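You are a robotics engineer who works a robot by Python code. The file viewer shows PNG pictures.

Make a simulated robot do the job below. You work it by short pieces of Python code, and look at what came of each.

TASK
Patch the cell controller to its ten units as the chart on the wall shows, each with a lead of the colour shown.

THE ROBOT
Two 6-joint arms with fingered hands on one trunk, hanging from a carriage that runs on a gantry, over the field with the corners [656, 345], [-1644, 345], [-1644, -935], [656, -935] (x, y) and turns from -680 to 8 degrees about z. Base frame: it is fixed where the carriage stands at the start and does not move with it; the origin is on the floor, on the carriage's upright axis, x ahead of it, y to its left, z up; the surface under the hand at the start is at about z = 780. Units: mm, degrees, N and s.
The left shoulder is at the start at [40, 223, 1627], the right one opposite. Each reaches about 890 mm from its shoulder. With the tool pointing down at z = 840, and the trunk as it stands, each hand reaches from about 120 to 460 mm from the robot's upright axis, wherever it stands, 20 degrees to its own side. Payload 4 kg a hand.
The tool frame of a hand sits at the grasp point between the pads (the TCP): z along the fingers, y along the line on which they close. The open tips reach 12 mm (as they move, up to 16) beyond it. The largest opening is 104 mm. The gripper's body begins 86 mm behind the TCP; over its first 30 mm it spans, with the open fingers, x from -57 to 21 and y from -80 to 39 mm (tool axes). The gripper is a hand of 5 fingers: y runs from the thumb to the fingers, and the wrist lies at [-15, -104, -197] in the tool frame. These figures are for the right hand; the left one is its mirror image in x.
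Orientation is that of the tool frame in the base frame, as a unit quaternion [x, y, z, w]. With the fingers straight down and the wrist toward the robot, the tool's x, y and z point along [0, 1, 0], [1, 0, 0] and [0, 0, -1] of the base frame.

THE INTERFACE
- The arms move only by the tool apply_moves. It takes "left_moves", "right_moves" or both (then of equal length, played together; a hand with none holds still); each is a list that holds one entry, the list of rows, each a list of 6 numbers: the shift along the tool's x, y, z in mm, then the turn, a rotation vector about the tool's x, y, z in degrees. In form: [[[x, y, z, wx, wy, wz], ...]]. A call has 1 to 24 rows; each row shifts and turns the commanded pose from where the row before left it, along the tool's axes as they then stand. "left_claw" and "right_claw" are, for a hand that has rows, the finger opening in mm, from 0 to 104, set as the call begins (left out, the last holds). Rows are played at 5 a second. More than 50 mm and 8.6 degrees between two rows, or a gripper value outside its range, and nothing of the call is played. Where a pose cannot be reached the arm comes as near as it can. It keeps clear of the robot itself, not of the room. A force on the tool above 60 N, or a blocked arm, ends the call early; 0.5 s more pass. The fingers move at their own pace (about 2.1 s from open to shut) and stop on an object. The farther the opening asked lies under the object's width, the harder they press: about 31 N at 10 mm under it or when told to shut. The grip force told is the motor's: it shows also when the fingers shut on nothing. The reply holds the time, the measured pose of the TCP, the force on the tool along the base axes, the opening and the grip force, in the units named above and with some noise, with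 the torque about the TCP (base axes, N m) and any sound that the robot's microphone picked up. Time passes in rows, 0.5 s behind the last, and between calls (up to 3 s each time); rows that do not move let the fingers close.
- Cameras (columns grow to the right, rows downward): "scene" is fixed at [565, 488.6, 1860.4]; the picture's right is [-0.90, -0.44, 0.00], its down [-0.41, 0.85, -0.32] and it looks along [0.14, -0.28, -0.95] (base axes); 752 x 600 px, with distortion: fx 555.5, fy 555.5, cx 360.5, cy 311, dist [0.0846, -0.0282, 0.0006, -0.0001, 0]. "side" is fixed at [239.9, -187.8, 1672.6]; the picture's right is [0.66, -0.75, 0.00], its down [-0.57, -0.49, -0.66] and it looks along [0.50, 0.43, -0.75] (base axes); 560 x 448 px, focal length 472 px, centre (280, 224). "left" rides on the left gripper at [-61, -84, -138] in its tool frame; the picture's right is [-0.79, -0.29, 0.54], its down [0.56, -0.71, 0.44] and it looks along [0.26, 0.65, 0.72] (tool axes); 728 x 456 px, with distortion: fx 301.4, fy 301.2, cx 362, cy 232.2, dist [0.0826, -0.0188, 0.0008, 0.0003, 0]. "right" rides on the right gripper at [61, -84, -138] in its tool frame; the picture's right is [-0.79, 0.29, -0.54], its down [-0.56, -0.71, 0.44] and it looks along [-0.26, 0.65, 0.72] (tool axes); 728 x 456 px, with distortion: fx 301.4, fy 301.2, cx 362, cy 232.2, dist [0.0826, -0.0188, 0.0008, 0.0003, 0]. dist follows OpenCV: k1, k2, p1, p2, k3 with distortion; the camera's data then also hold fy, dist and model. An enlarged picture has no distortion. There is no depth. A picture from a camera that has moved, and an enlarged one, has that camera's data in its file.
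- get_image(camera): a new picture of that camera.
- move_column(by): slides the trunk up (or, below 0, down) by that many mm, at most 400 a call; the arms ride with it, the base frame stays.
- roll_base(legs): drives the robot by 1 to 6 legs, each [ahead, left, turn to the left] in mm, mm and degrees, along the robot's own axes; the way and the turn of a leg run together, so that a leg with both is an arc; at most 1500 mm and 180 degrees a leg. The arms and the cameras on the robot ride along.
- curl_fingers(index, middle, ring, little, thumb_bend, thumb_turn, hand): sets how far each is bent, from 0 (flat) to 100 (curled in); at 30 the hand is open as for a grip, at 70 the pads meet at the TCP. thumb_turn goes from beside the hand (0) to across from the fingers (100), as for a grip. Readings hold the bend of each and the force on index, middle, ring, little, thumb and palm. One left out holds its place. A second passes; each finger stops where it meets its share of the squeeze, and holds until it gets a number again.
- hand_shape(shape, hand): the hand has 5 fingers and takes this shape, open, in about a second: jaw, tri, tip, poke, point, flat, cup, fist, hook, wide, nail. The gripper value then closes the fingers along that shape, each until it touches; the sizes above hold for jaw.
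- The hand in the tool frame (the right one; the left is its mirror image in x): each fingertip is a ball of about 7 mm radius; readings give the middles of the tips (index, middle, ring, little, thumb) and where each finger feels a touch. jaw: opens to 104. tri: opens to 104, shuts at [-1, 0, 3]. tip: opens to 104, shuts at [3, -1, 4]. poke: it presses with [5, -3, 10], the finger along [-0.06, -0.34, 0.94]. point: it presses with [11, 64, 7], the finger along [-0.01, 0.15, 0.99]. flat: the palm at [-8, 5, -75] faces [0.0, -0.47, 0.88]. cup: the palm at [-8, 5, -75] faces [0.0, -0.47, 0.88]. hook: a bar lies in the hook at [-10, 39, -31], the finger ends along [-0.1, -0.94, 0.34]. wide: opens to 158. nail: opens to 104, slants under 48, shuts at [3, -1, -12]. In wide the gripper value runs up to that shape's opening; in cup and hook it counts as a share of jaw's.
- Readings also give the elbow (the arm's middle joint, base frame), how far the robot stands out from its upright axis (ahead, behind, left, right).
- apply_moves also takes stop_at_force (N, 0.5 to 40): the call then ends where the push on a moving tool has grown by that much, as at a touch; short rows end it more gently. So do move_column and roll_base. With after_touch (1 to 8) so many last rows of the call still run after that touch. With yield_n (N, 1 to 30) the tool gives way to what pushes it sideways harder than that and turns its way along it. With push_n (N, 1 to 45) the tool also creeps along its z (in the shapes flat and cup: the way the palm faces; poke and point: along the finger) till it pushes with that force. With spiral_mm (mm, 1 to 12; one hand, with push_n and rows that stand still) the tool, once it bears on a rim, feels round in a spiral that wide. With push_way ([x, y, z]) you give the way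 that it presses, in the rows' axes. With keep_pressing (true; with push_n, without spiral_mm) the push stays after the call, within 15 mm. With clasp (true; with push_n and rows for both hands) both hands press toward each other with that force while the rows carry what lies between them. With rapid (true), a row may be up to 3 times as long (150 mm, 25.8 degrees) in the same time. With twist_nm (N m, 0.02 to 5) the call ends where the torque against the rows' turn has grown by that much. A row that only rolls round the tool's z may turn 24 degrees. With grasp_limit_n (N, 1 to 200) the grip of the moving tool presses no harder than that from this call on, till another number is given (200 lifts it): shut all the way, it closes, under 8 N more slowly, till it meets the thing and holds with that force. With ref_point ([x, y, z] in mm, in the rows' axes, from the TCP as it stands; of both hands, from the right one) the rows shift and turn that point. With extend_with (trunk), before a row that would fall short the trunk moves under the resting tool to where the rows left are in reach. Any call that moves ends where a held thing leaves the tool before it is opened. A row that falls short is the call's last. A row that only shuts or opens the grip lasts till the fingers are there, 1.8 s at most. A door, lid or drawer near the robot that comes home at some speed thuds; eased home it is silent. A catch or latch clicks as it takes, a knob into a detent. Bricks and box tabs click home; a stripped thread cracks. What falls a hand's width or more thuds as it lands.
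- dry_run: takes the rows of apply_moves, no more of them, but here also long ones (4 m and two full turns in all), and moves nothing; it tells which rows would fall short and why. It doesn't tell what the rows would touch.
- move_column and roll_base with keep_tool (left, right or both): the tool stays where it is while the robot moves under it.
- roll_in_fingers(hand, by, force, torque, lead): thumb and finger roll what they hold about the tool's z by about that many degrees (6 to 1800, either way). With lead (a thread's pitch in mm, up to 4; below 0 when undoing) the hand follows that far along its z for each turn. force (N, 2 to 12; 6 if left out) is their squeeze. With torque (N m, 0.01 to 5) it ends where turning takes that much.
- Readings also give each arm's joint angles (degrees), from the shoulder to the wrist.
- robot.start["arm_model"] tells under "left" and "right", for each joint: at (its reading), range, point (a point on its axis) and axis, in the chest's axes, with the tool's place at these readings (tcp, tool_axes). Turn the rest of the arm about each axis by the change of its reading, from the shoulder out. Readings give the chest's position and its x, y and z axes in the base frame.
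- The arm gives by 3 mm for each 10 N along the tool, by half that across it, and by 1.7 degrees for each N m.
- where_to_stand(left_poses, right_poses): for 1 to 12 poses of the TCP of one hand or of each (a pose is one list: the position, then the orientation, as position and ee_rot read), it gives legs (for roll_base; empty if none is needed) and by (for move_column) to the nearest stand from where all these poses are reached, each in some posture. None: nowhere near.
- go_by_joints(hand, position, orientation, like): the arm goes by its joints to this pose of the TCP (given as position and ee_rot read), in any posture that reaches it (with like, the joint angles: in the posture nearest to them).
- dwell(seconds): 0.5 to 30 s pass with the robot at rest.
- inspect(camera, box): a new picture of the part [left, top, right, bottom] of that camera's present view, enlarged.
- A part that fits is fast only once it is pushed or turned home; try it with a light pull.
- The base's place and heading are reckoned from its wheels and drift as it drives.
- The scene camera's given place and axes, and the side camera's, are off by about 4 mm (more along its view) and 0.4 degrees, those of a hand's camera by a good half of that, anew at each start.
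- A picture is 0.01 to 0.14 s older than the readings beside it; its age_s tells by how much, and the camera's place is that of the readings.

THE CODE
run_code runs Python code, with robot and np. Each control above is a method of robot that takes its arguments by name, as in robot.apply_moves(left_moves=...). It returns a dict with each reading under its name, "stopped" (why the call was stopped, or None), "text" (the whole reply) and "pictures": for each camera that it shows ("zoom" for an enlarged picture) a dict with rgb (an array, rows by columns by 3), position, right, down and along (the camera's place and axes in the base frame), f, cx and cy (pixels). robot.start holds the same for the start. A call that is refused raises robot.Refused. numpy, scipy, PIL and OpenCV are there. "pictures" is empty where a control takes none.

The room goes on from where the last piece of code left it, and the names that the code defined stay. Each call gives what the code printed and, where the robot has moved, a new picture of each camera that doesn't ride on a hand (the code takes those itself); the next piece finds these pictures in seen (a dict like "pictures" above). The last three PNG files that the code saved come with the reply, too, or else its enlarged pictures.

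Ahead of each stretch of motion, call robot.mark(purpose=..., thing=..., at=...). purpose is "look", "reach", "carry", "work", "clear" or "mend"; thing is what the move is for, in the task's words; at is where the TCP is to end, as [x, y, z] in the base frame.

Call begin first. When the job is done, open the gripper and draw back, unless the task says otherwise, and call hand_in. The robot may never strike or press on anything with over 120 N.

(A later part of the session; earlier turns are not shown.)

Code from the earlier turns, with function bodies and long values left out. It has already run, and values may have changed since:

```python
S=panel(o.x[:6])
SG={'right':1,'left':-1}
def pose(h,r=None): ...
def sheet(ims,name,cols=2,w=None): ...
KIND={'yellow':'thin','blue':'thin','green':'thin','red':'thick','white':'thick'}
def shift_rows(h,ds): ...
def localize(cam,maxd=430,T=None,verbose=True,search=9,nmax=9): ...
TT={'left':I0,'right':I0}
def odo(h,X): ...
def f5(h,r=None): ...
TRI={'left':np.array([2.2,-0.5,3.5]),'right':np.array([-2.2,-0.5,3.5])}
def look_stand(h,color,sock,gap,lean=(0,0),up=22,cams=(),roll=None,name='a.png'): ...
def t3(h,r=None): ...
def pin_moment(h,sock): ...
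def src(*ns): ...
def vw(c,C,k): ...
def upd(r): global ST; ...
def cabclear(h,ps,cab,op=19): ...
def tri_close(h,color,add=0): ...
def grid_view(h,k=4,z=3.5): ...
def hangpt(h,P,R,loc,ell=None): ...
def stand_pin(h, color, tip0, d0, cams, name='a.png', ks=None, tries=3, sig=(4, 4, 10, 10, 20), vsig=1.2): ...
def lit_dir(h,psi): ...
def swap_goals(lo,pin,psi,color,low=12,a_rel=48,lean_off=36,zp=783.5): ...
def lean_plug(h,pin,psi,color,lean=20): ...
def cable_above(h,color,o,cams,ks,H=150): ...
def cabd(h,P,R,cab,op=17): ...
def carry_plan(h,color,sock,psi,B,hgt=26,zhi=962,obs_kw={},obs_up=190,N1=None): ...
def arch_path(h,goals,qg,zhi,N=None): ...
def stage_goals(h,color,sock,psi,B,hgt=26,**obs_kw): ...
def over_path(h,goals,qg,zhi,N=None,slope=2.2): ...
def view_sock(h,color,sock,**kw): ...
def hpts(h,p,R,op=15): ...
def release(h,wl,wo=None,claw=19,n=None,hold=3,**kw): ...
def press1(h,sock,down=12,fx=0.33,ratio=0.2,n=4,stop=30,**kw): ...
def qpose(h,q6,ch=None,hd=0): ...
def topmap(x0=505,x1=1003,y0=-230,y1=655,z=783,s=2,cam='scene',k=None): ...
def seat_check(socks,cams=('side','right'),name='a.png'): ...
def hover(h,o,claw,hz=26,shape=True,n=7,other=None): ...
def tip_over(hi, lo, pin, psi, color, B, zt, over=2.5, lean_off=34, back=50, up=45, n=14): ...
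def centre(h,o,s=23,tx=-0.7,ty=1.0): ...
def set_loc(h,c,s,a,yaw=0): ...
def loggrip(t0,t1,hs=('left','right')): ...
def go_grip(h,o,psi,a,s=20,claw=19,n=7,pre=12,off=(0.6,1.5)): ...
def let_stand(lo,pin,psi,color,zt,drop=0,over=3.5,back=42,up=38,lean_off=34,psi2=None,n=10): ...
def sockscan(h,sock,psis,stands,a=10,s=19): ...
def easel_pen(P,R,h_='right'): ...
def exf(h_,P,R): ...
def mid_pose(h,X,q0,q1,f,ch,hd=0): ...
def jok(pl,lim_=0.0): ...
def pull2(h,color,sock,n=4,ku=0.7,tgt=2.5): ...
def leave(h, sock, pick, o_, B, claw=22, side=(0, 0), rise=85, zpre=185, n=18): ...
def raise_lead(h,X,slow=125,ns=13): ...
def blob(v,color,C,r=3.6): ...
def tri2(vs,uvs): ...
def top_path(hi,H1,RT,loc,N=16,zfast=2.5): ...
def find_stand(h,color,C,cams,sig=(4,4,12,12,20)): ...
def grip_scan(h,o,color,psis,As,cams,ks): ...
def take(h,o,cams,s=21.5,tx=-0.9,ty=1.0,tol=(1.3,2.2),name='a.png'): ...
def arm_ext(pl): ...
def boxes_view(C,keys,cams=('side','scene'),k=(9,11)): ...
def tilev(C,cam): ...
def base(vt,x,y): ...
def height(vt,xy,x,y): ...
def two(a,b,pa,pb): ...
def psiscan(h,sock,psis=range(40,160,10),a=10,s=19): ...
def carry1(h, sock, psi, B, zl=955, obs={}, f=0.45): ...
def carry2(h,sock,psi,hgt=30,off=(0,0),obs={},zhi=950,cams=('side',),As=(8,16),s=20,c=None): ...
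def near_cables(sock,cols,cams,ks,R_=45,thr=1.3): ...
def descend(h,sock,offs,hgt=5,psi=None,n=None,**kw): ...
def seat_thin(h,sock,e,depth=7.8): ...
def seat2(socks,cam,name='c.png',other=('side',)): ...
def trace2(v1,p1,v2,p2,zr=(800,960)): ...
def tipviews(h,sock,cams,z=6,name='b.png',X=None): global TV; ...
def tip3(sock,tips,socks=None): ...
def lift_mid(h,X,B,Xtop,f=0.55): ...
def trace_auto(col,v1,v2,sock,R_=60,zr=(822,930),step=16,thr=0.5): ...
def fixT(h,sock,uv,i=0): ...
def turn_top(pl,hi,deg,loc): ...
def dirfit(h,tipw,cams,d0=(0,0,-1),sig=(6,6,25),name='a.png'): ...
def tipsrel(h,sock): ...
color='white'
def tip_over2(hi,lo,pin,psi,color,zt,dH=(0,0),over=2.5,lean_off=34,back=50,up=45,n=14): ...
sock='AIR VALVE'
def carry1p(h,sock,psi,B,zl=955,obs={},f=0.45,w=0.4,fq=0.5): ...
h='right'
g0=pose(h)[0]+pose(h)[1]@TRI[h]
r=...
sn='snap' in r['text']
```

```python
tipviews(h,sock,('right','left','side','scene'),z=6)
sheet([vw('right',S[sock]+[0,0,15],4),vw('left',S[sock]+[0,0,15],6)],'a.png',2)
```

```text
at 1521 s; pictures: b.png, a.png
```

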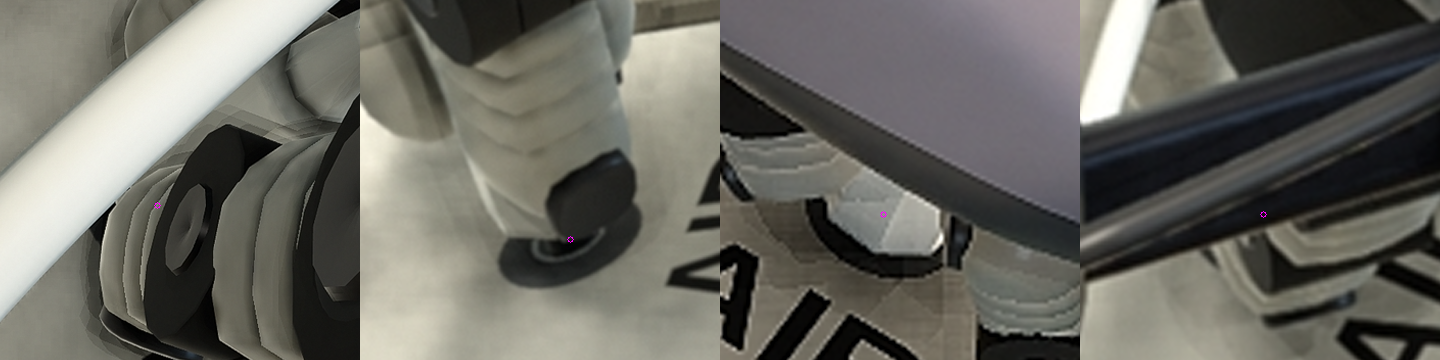

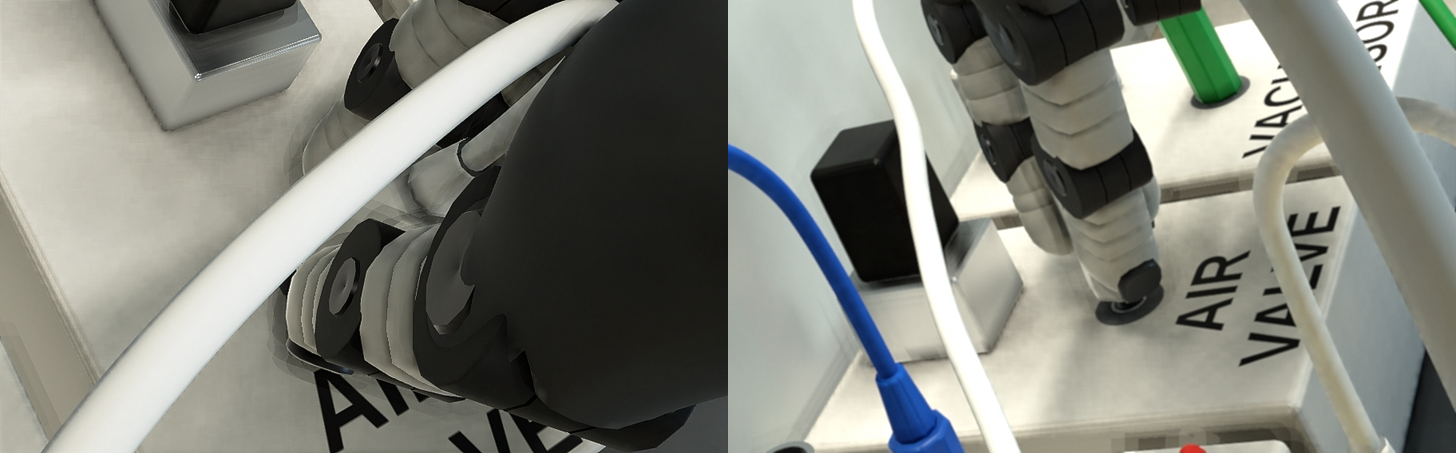

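```python
r=upd(robot.curl_fingers(hand=h,index=71.2,middle=70.8,thumb_bend=71.4,thumb_turn=100)); f5(h); t3(h); print(pin_moment(h,sock)); tipsrel(h,sock)
tipviews(h,sock,('right','left','side','scene'),z=6)
```

```text
right t 1522.3 w 12.0 ff [1.1, 0.6, 0.0, 0.0, 0.4, 0.1] F [0.5, 0.1, 0.4] grip pt [913.4 -81.9 833.1] []
   tips [[6.5, 19.1, 4.8], [-10.0, 6.0, 3.0], [1.3, -7.0, 2.1]] touch [[4.1, 14.1, 5.1], [-3.6, 7.4, 2.9], None] tq [0.02, -0.01, 0.01]
(array([20.05,  0.22]), array([-0.01,  1.3 ,  0.  ]))
   tips - socket [[9.2, -7.1, 12.2], [-11.8, -7.1, 10.4], [-11.3, 10.0, 12.3]]
at 1522 s; pictures: scene, side, b.png
```

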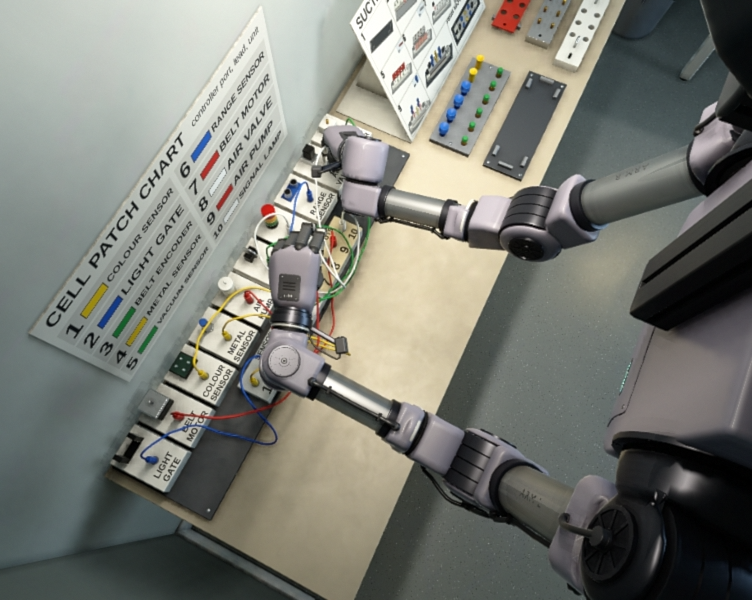

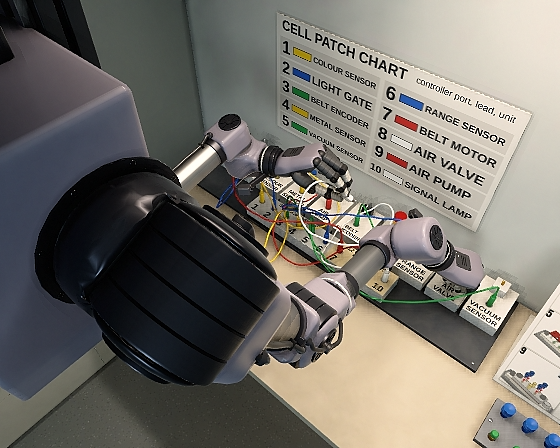

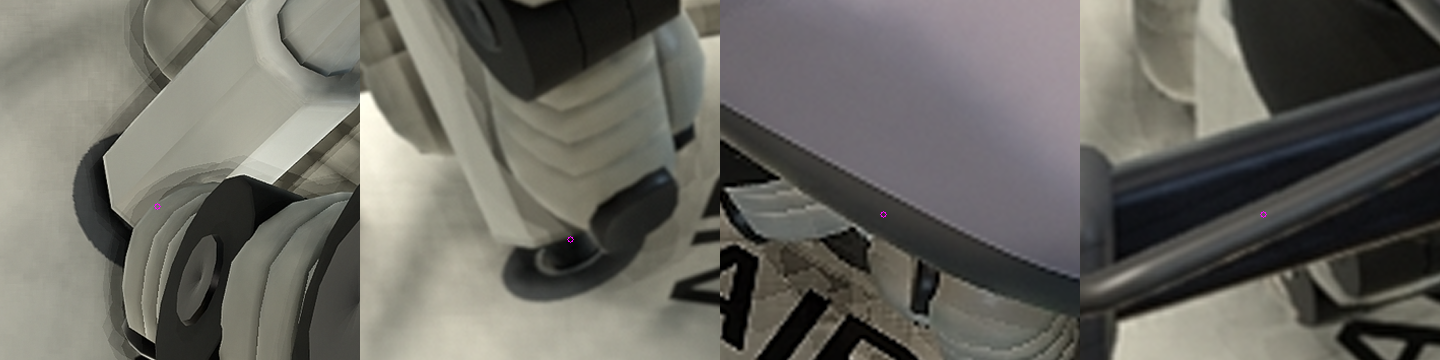

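```python
for h_ in SG: TT[h_]=localize(h_,T=TT[h_],maxd=600) or TT[h_]
p,R=pose(h); X=odo(h,S[sock]+[0.3,0,3.5+19.5]); d=X-(p+R@np.array([-1.6,1.0,3.5])); print(d)
robot.mark(purpose='mend',thing='grip the white plug in the air valve anew',at=[float(v) for v in p+d])
r=upd(robot.apply_moves(right_moves=shift_rows(h,[d*[0.2,0.35,0.1],d*[0.3,0.35,0.3],d*[0.3,0.2,0.4],d*[0.2,0.1,0.2]]),right_claw=23)); f5(h); t3(h)
oo=look_stand(h,color,sock,3.5,up=19.5,cams=('side',)); tipsrel(h,sock); tipviews(h,sock,('right','left','side','scene'),z=6)
```

```text
right only 2 marks
left only 2 marks
[ 8.7  -2.02 12.  ]
  right t 1524.2 w 22.5 ff [0.0, 0.1, 0.0, 0.1, 0.0, 0.0] F [-0.4, -0.2, 0.0] grip pt [921.5 -84.  846.5] []
   tips [[6.5, 18.6, 4.3], [-10.2, 19.4, 3.8], [-0.3, -19.1, 2.7]] touch [None, None, None] tq [-0.01, -0.02, 0.01]
   AIR VALVE gap 3.6 lean (x,y) [-4.5  1.5] roll -57 sd [0.36 0.25 0.82] [(57, 120), (21, 137), (24, 47)]
   plug axis - grip centre [ 0.3  0.1 -1.2] in tool [0.1 0.1 1.2]
   tips - socket [[16.9, -8.9, 26.1], [4.4, -19.8, 23.9], [-11.8, 16.5, 24.1]]
at 1524 s; pictures: scene, side, a.png, b.png
```

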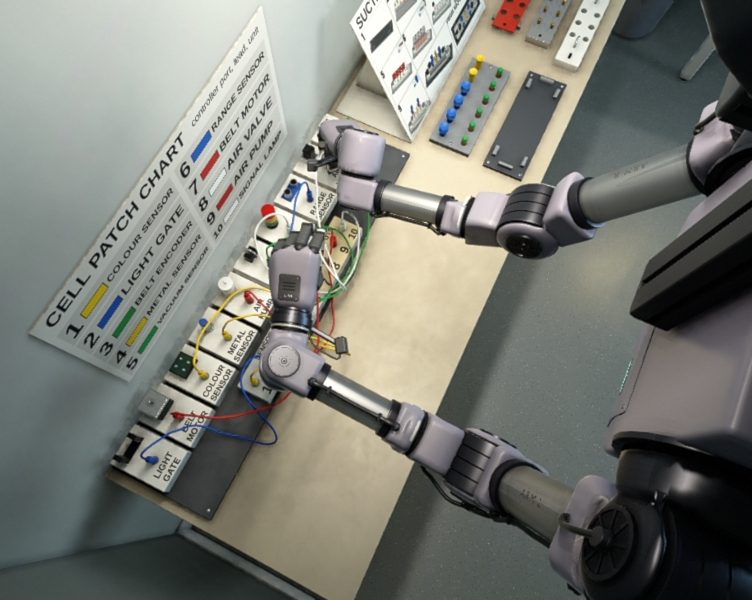

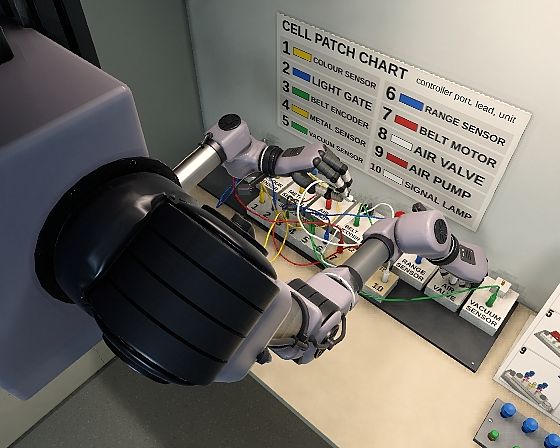

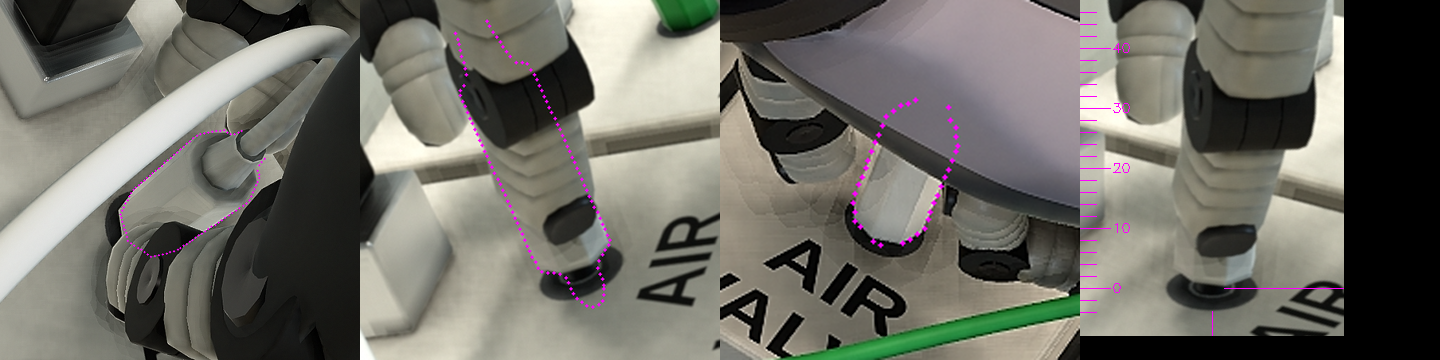

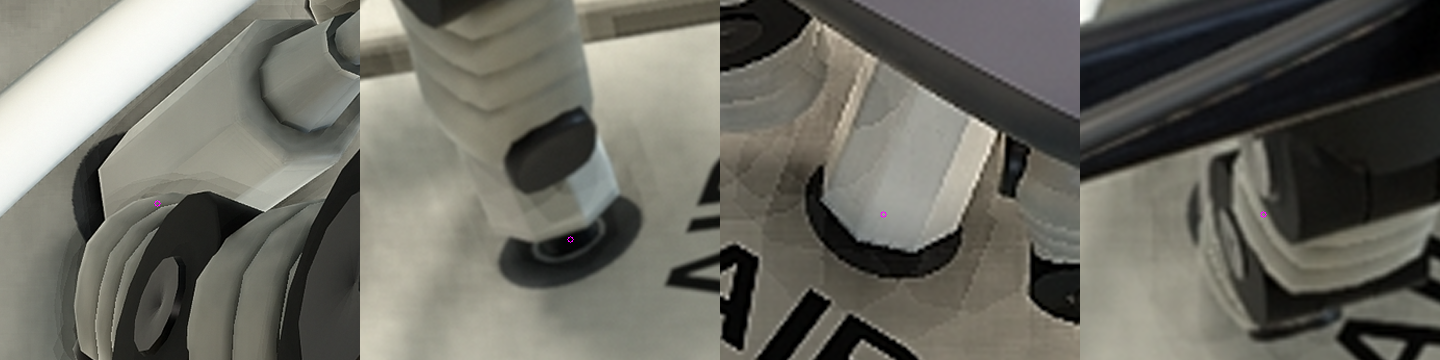

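```python
robot.mark(purpose='work',thing='press white plug home in AIR VALVE',at=[float(v) for v in pose(h)[0]-[0,0,4]])
r=upd(robot.curl_fingers(hand=h,index=71,middle=71.2,thumb_bend=71.1,thumb_turn=100)); f5(h); t3(h); print(pin_moment(h,sock))
oo=look_stand(h,color,sock,3.5,up=19.5,cams=('side',)); tipsrel(h,sock)
```

```text
right t 1525.4 w 4.8 ff [10.7, 8.8, 0.0, 0.0, 18.5, 0.0] F [0.5, 0.4, 1.9] grip pt [921.2 -84.2 847.1] []
   tips [[5.8, 9.2, 4.8], [-10.2, 9.9, 4.1], [-0.6, -10.2, 3.7]] touch [[3.7, 4.8, 3.5], [-7.2, 6.1, 4.8], [-0.5, -5.2, 3.8]] tq [0.05, -0.02, -0.02]
(array([41.83, -3.43]), array([0.12, 1.48, 0.  ]))
   AIR VALVE gap 4.1 lean (x,y) [ 1.5 -0.3] roll -62 sd [0.37 0.4  0.79] [(38, 123), (32, 140), (12, 52)]
   plug axis - grip centre [ 2.8 -0.8 -1.2] in tool [1.5 2.2 1.6]
   tips - socket [[10.4, -2.1, 25.4], [-1.7, -12.5, 23.6], [-6.7, 9.2, 24.2]]
at 1526 s; pictures: scene, side, a.png
```

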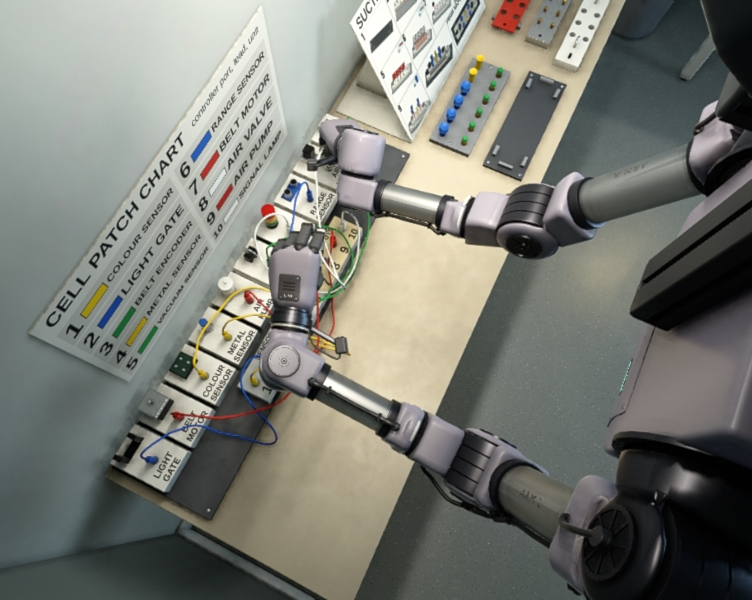

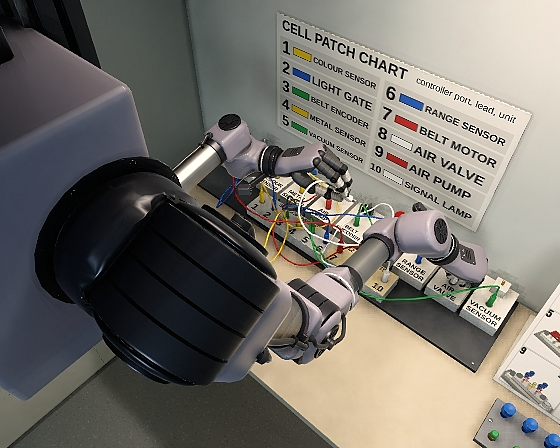

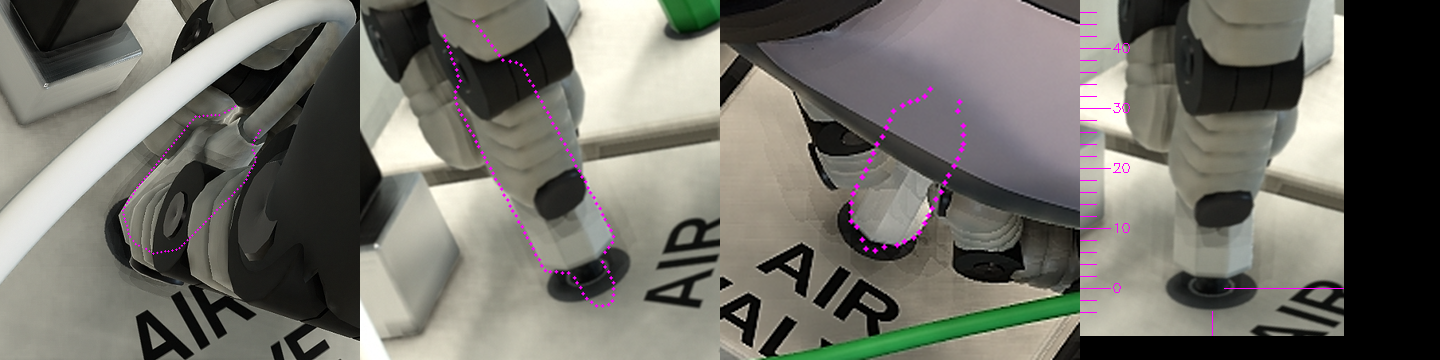

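```python
g0=pose(h)[0]+pose(h)[1]@TRI[h]
r=upd(robot.apply_moves(right_moves=shift_rows(h,[np.array([-2.8,-0.7,-10.5])/4]*4),stop_at_force=25)); f5(h); t3(h); sn='snap' in r['text']; print(pin_moment(h,sock),sn,(pose(h)[0]+pose(h)[1]@TRI[h]-g0).round(1))
oo=look_stand(h,color,sock,0 if sn else 2,up=19.5,cams=('side',)); tipsrel(h,sock); tipviews(h,sock,('right','left','side','scene'),z=6)
```

```text
right t 1526.6 w 4.7 ff [10.3, 8.6, 0.1, 0.1, 22.1, 0.1] F [-0.2, 3.0, 13.8] grip pt [922.2 -84.3 842.5] ['heard: snap']
   tips [[5.9, 7.9, 5.4], [-9.8, 9.7, 5.3], [-1.8, -10.0, 4.0]] touch [[3.2, 4.8, 3.6], [-7.2, 7.6, 5.7], [-2.0, -4.2, 4.2]] tq [0.07, 0.04, -0.02]
(array([15.86, 38.88]), array([-1.69,  0.69,  0.  ])) True [ 1.  -0.1 -4.6]
   AIR VALVE gap -0.7 lean (x,y) [ 0.2 -2.4] roll -47 sd [0.35 0.21 0.42] [(56, 126), (19, 143), (16, 53)]
   plug axis - grip centre [ 1.7 -1.1 -1.4] in tool [0.4 1.9 1.6]
   tips - socket [[10.8, -1.0, 20.3], [-0.2, -12.2, 17.8], [-6.4, 8.1, 19.1]]
at 1527 s; pictures: scene, side, a.png, b.png
```

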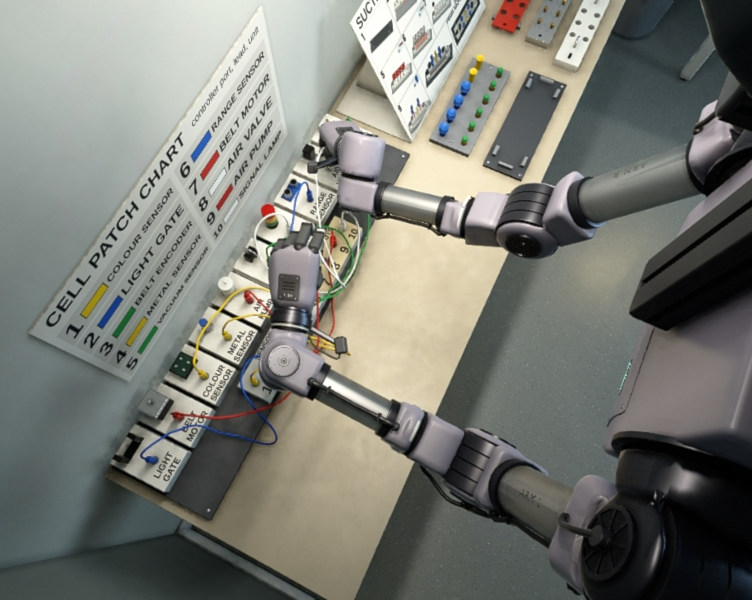

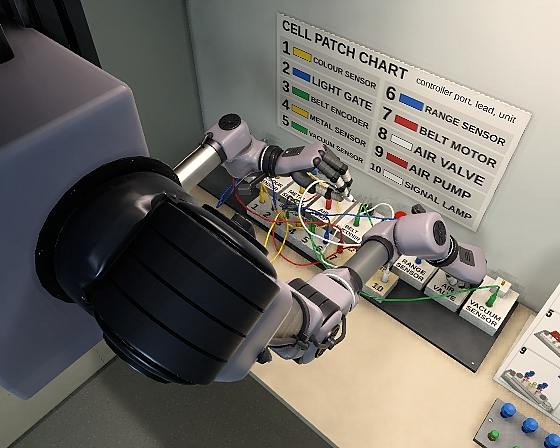

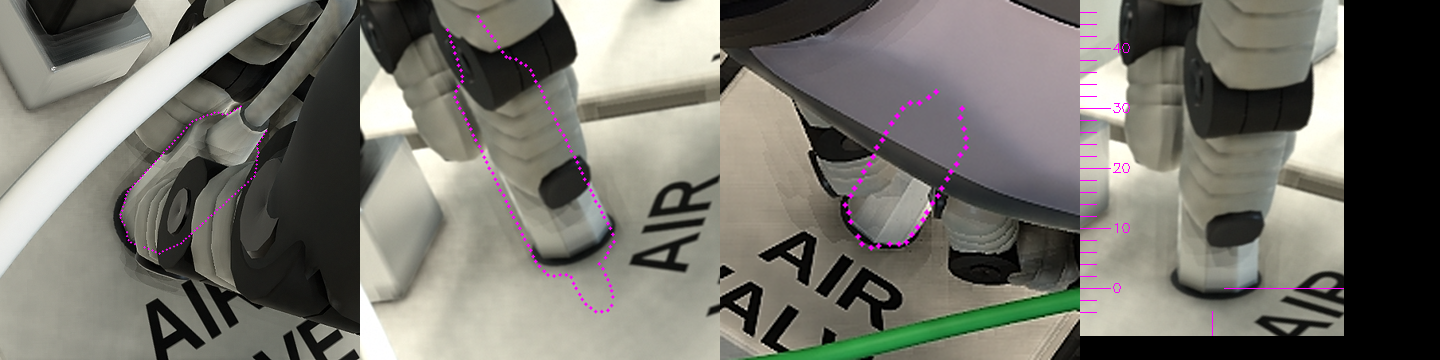

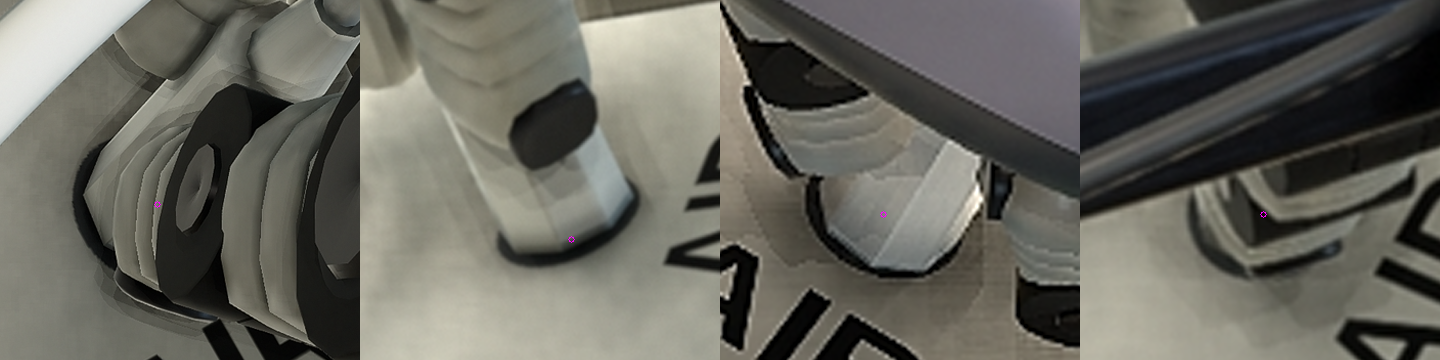

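```python
robot.mark(purpose='work',thing='light pull on white plug in AIR VALVE',at=[float(v) for v in pose(h)[0]+[0,0,1]])
r=upd(robot.apply_moves(right_moves=shift_rows(h,[np.array([3.8,1.2,8.6])/4]*4))); f5(h); t3(h)
tipviews(h,sock,('right','left','side','scene'),z=6)
```

```text
right t 1527.9 w 0.0 ff [0.0, 6.5, 0.1, 0.1, 0.0, 0.1] F [3.3, -0.3, -3.0] grip pt [923.6 -84.2 841.9] []
   tips [[5.7, 6.0, 3.6], [-9.2, 7.5, 4.2], [7.6, 0.7, 0.8]] touch [None, [-7.9, 2.6, 4.2], None] tq [-0.05, 0.01, 0.0]
at 1528 s; pictures: scene, side, b.png
```

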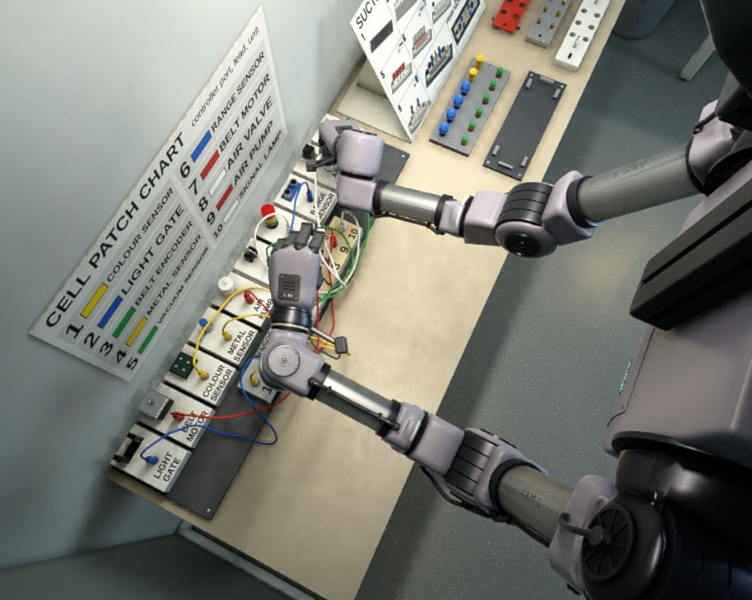

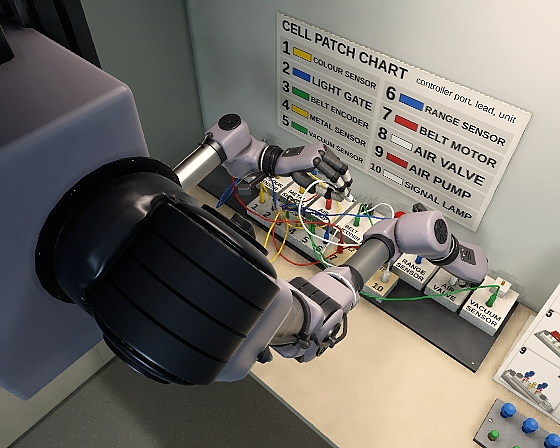

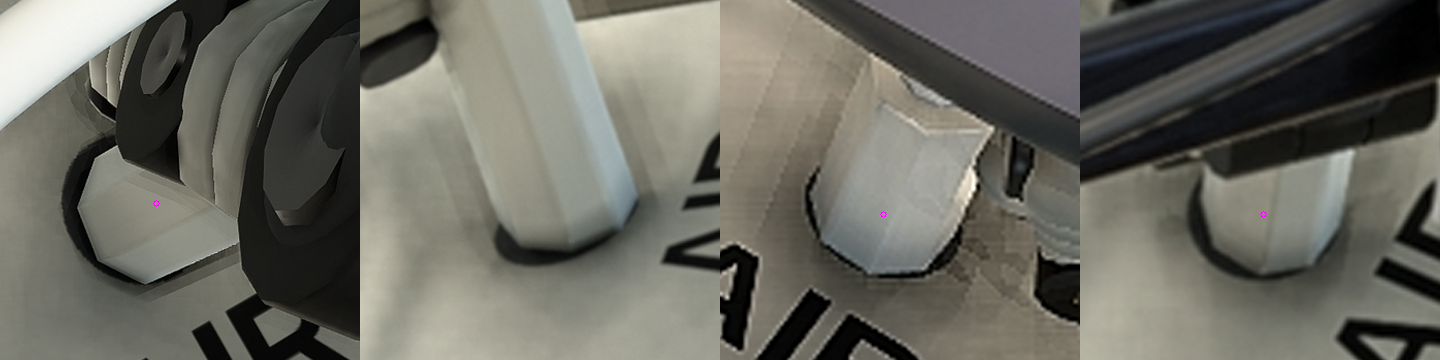

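```python
oo=look_stand(h,color,sock,0,up=19.5,cams=('side','scene')); tipsrel(h,sock)
sheet([vw('right',S[sock]+[0,0,25],3),vw('left',S[sock]+[0,0,25],6)],'b.png',2)
```

```text
AIR VALVE gap -3.5 lean (x,y) [-9.  -3.7] roll -46 sd [0.35 0.33 0.7 ] [(44, 120), (51, 137), (20, 43), (20, 43)]
   plug axis - grip centre [-3.  -1.5 -3.8] in tool [-3.8 -0.9  3.2]
   tips - socket [[10.5, 0.3, 21.2], [0.1, -10.0, 18.3], [8.2, 5.5, 23.9]]
at 1528 s; pictures: a.png, b.png
```

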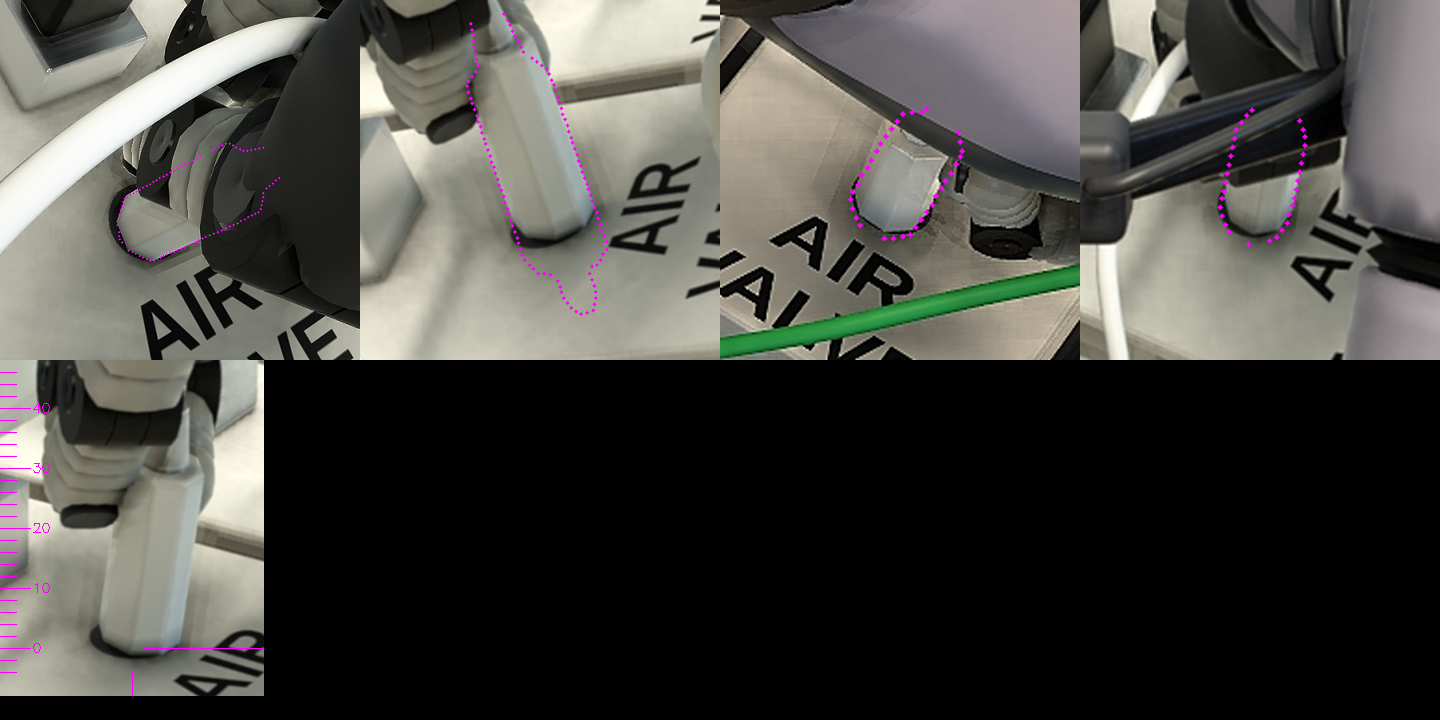

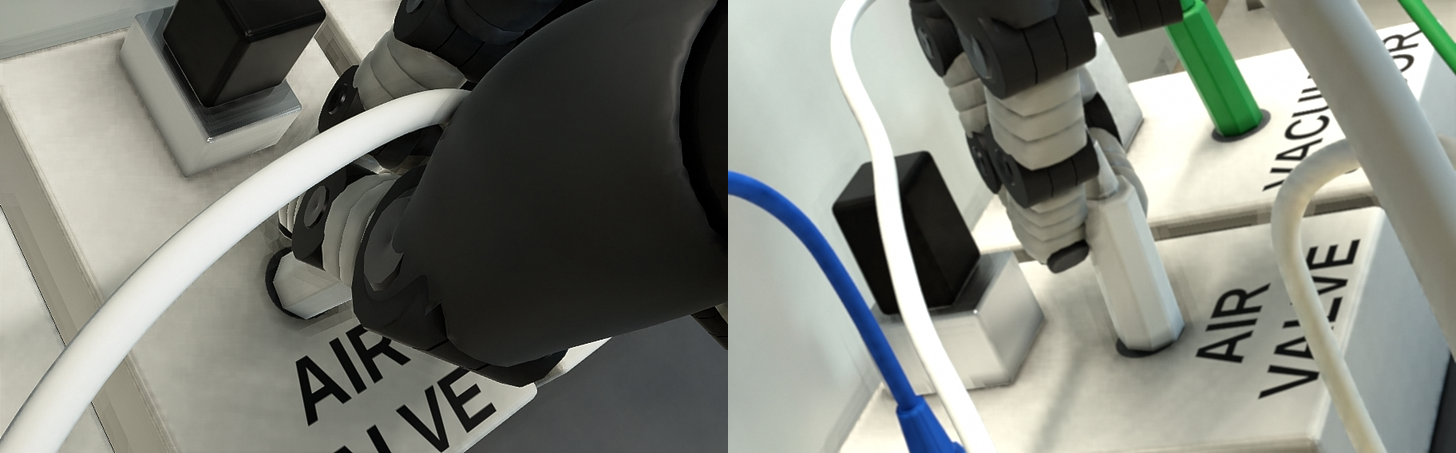

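```python
robot.mark(purpose='clear',thing='let go of the white plug in the air valve',at=[float(v) for v in pose(h)[0]+[1.5,1.5,0]])
r=upd(robot.apply_moves(right_moves=shift_rows(h,[[1.0,0.9,-0.5],[0.6,0.6,0],[0,0,0],[0,0,0]]),right_claw=23)); f5(h); t3(h)
oo=look_stand(h,color,sock,0,up=19.5,cams=('side','scene')); tipsrel(h,sock); tipviews(h,sock,('right','left','side','scene'),z=6)
```

```text
right t 1529.0 w 24.9 ff [0.1, 0.1, 0.1, 0.0, 0.1, 0.0] F [0.0, 0.6, -0.6] grip pt [924.6 -83.4 842.8] []
   tips [[6.6, 19.1, 4.0], [-9.5, 19.4, 4.3], [0.1, -19.9, 3.0]] touch [None, None, None] tq [-0.03, 0.01, 0.0]
   AIR VALVE gap 1.0 lean (x,y) [-2.8 -0.6] roll -51 sd [0.34 0.41 0.75] [(38, 120), (47, 138), (27, 48), (20, 46)]
   plug axis - grip centre [-2.1 -1.7 -0.1] in tool [-2.6  0.  -0.4]
   tips - socket [[20.4, -8.6, 22.7], [8.2, -18.7, 19.8], [-8.9, 18.0, 20.1]]
at 1529 s; pictures: scene, side, a.png, b.png
```

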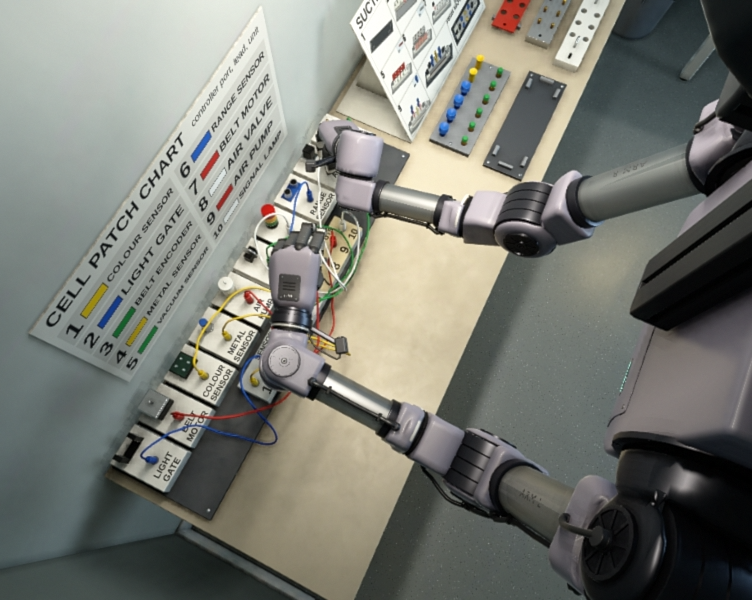

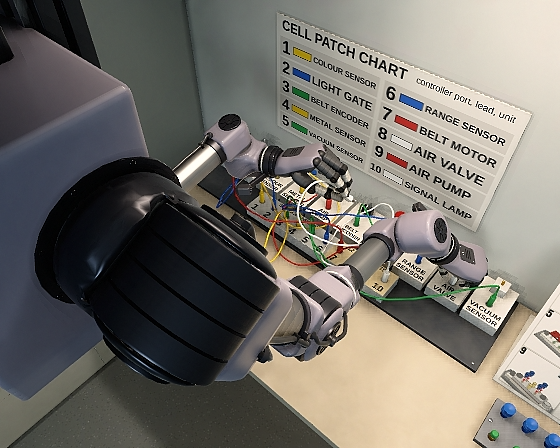

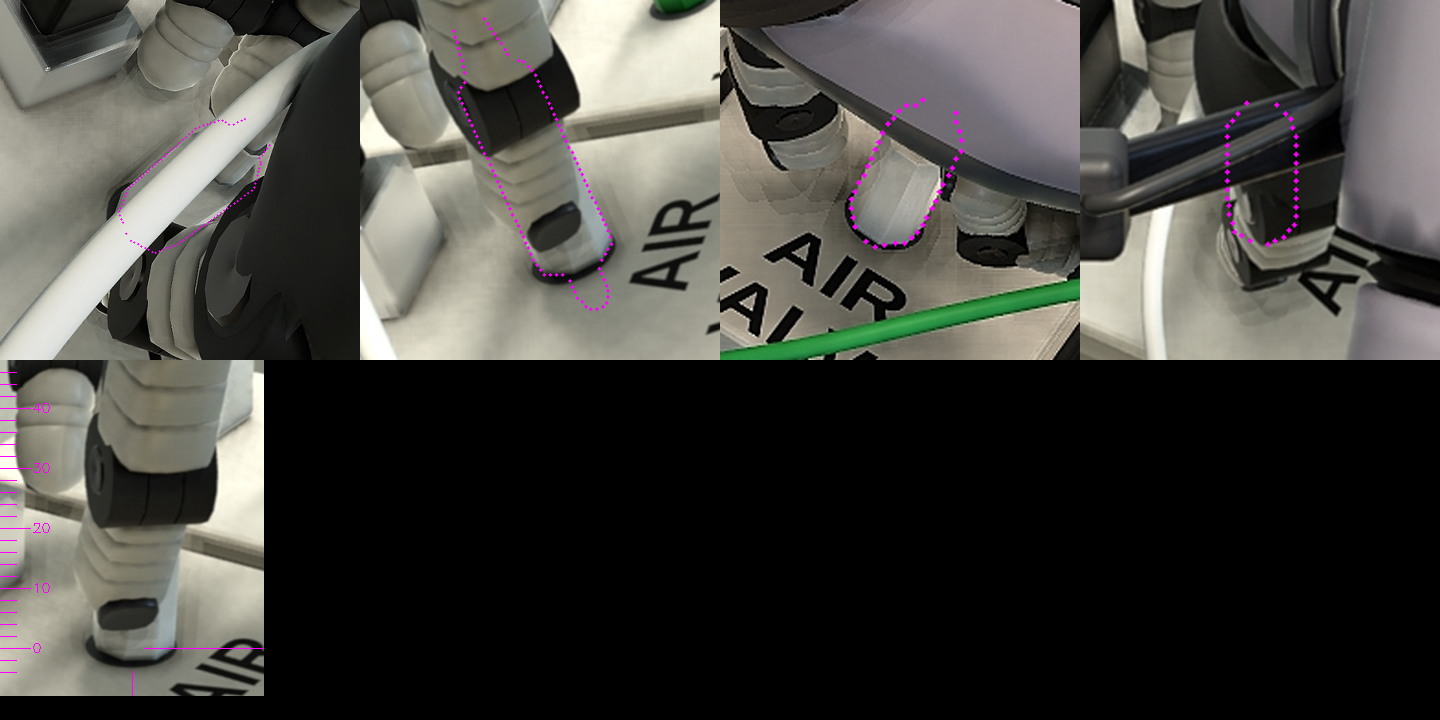

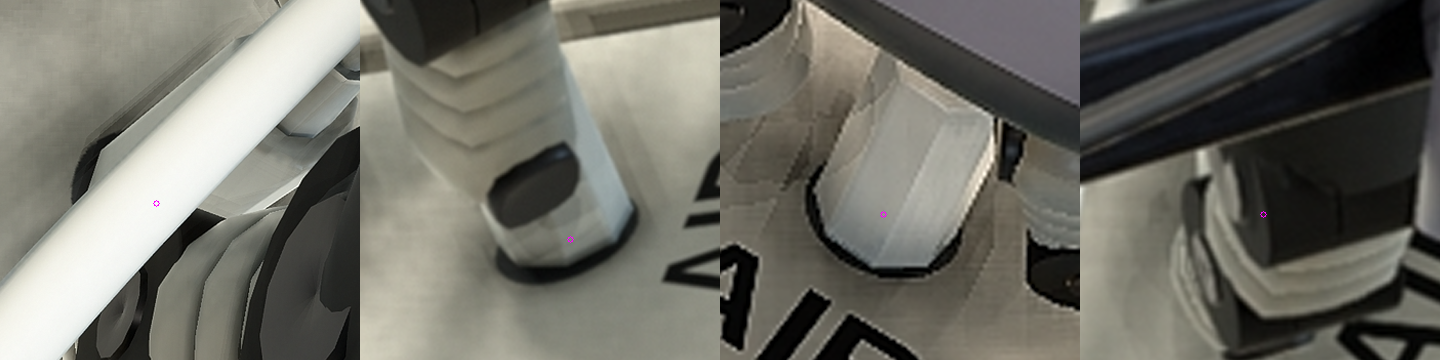

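```python
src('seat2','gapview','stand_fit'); print(KIND)
seat2(['AIR VALVE','VACUUM SENSOR','RANGE SENSOR','p10'],'side')
```

```text
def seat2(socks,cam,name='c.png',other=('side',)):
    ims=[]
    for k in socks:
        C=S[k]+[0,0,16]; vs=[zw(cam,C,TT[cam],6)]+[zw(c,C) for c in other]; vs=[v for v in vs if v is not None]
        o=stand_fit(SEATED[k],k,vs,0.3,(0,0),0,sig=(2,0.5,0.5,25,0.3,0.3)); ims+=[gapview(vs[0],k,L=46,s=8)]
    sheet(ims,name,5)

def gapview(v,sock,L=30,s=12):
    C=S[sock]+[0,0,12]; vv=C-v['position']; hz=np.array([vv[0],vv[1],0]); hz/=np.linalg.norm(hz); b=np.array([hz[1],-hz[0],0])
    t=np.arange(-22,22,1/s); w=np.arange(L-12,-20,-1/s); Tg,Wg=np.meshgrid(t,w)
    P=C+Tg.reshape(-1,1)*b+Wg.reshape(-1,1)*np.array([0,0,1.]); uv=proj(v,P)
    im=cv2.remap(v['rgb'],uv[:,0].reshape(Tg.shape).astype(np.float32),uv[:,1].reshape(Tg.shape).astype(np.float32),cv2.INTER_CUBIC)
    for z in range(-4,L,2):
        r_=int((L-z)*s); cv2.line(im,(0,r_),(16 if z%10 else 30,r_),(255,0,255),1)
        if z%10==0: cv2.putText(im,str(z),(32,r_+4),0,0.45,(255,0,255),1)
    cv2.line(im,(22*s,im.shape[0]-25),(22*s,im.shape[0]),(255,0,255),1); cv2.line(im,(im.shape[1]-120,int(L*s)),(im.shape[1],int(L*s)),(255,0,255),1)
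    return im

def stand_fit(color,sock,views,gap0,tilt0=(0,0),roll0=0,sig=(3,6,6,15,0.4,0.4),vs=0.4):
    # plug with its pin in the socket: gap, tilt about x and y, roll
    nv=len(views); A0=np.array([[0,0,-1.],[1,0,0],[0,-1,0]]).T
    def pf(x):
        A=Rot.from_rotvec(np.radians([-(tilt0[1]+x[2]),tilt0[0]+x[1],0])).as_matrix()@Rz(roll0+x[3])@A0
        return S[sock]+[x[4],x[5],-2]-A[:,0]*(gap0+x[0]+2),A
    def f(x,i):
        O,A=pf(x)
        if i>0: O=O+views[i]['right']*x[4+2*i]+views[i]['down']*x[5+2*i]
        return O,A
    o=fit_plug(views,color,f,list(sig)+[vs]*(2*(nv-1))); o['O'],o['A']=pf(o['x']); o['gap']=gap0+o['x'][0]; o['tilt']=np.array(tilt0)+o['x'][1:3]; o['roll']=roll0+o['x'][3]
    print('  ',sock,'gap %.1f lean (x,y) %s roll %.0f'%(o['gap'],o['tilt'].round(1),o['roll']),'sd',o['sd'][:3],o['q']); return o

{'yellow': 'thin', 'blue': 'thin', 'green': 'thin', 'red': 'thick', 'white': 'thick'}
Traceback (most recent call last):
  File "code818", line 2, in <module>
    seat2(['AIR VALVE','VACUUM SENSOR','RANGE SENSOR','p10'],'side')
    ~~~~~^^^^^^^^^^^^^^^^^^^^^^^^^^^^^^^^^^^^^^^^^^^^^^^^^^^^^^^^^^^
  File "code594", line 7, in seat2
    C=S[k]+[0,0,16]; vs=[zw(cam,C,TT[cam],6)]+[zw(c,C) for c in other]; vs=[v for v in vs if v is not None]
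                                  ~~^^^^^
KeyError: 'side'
at 1529 s; pictures: none, as the robot has not moved
```

```python
robot.mark(purpose='work',thing='press white plug home in AIR VALVE',at=[float(v) for v in pose(h)[0]+[-2,-1.5,-1]])
r=upd(robot.apply_moves(right_moves=shift_rows(h,[[-1.2,-0.6,0.3]]*2)))
r=upd(robot.curl_fingers(hand=h,index=70.6,middle=70.9,thumb_bend=70.7,thumb_turn=100)); f5(h); t3(h); print(pin_moment(h,sock))
oo=look_stand(h,color,sock,0.5,up=19.5,cams=('side',)); tipsrel(h,sock); tipviews(h,sock,('right','left','side','scene'),z=6)
```

```text
right t 1530.9 w 4.8 ff [4.7, 6.6, 0.0, 0.0, 10.7, 0.0] F [0.5, 0.3, 1.2] grip pt [921.7 -84.1 843.6] []
   tips [[5.4, 8.5, 4.1], [-10.1, 9.8, 4.5], [-1.4, -11.1, 3.3]] touch [[2.7, 3.7, 3.6], [-6.0, 6.5, 5.5], [-0.8, -5.1, 3.8]] tq [0.0, -0.02, -0.07]
(array([-6.14, -5.93]), array([ 0.24, -0.25,  0.  ]))
   AIR VALVE gap 1.6 lean (x,y) [3.7 1.2] roll -50 sd [0.38 0.53 0.71] [(10, 121), (36, 142), (14, 56)]
   plug axis - grip centre [ 2.9 -0.3 -0.3] in tool [2.  2.  0.7]
   tips - socket [[10.0, -1.7, 22.5], [-1.0, -12.3, 19.7], [-7.4, 9.4, 20.9]]
at 1531 s; pictures: scene, side, a.png, b.png
```

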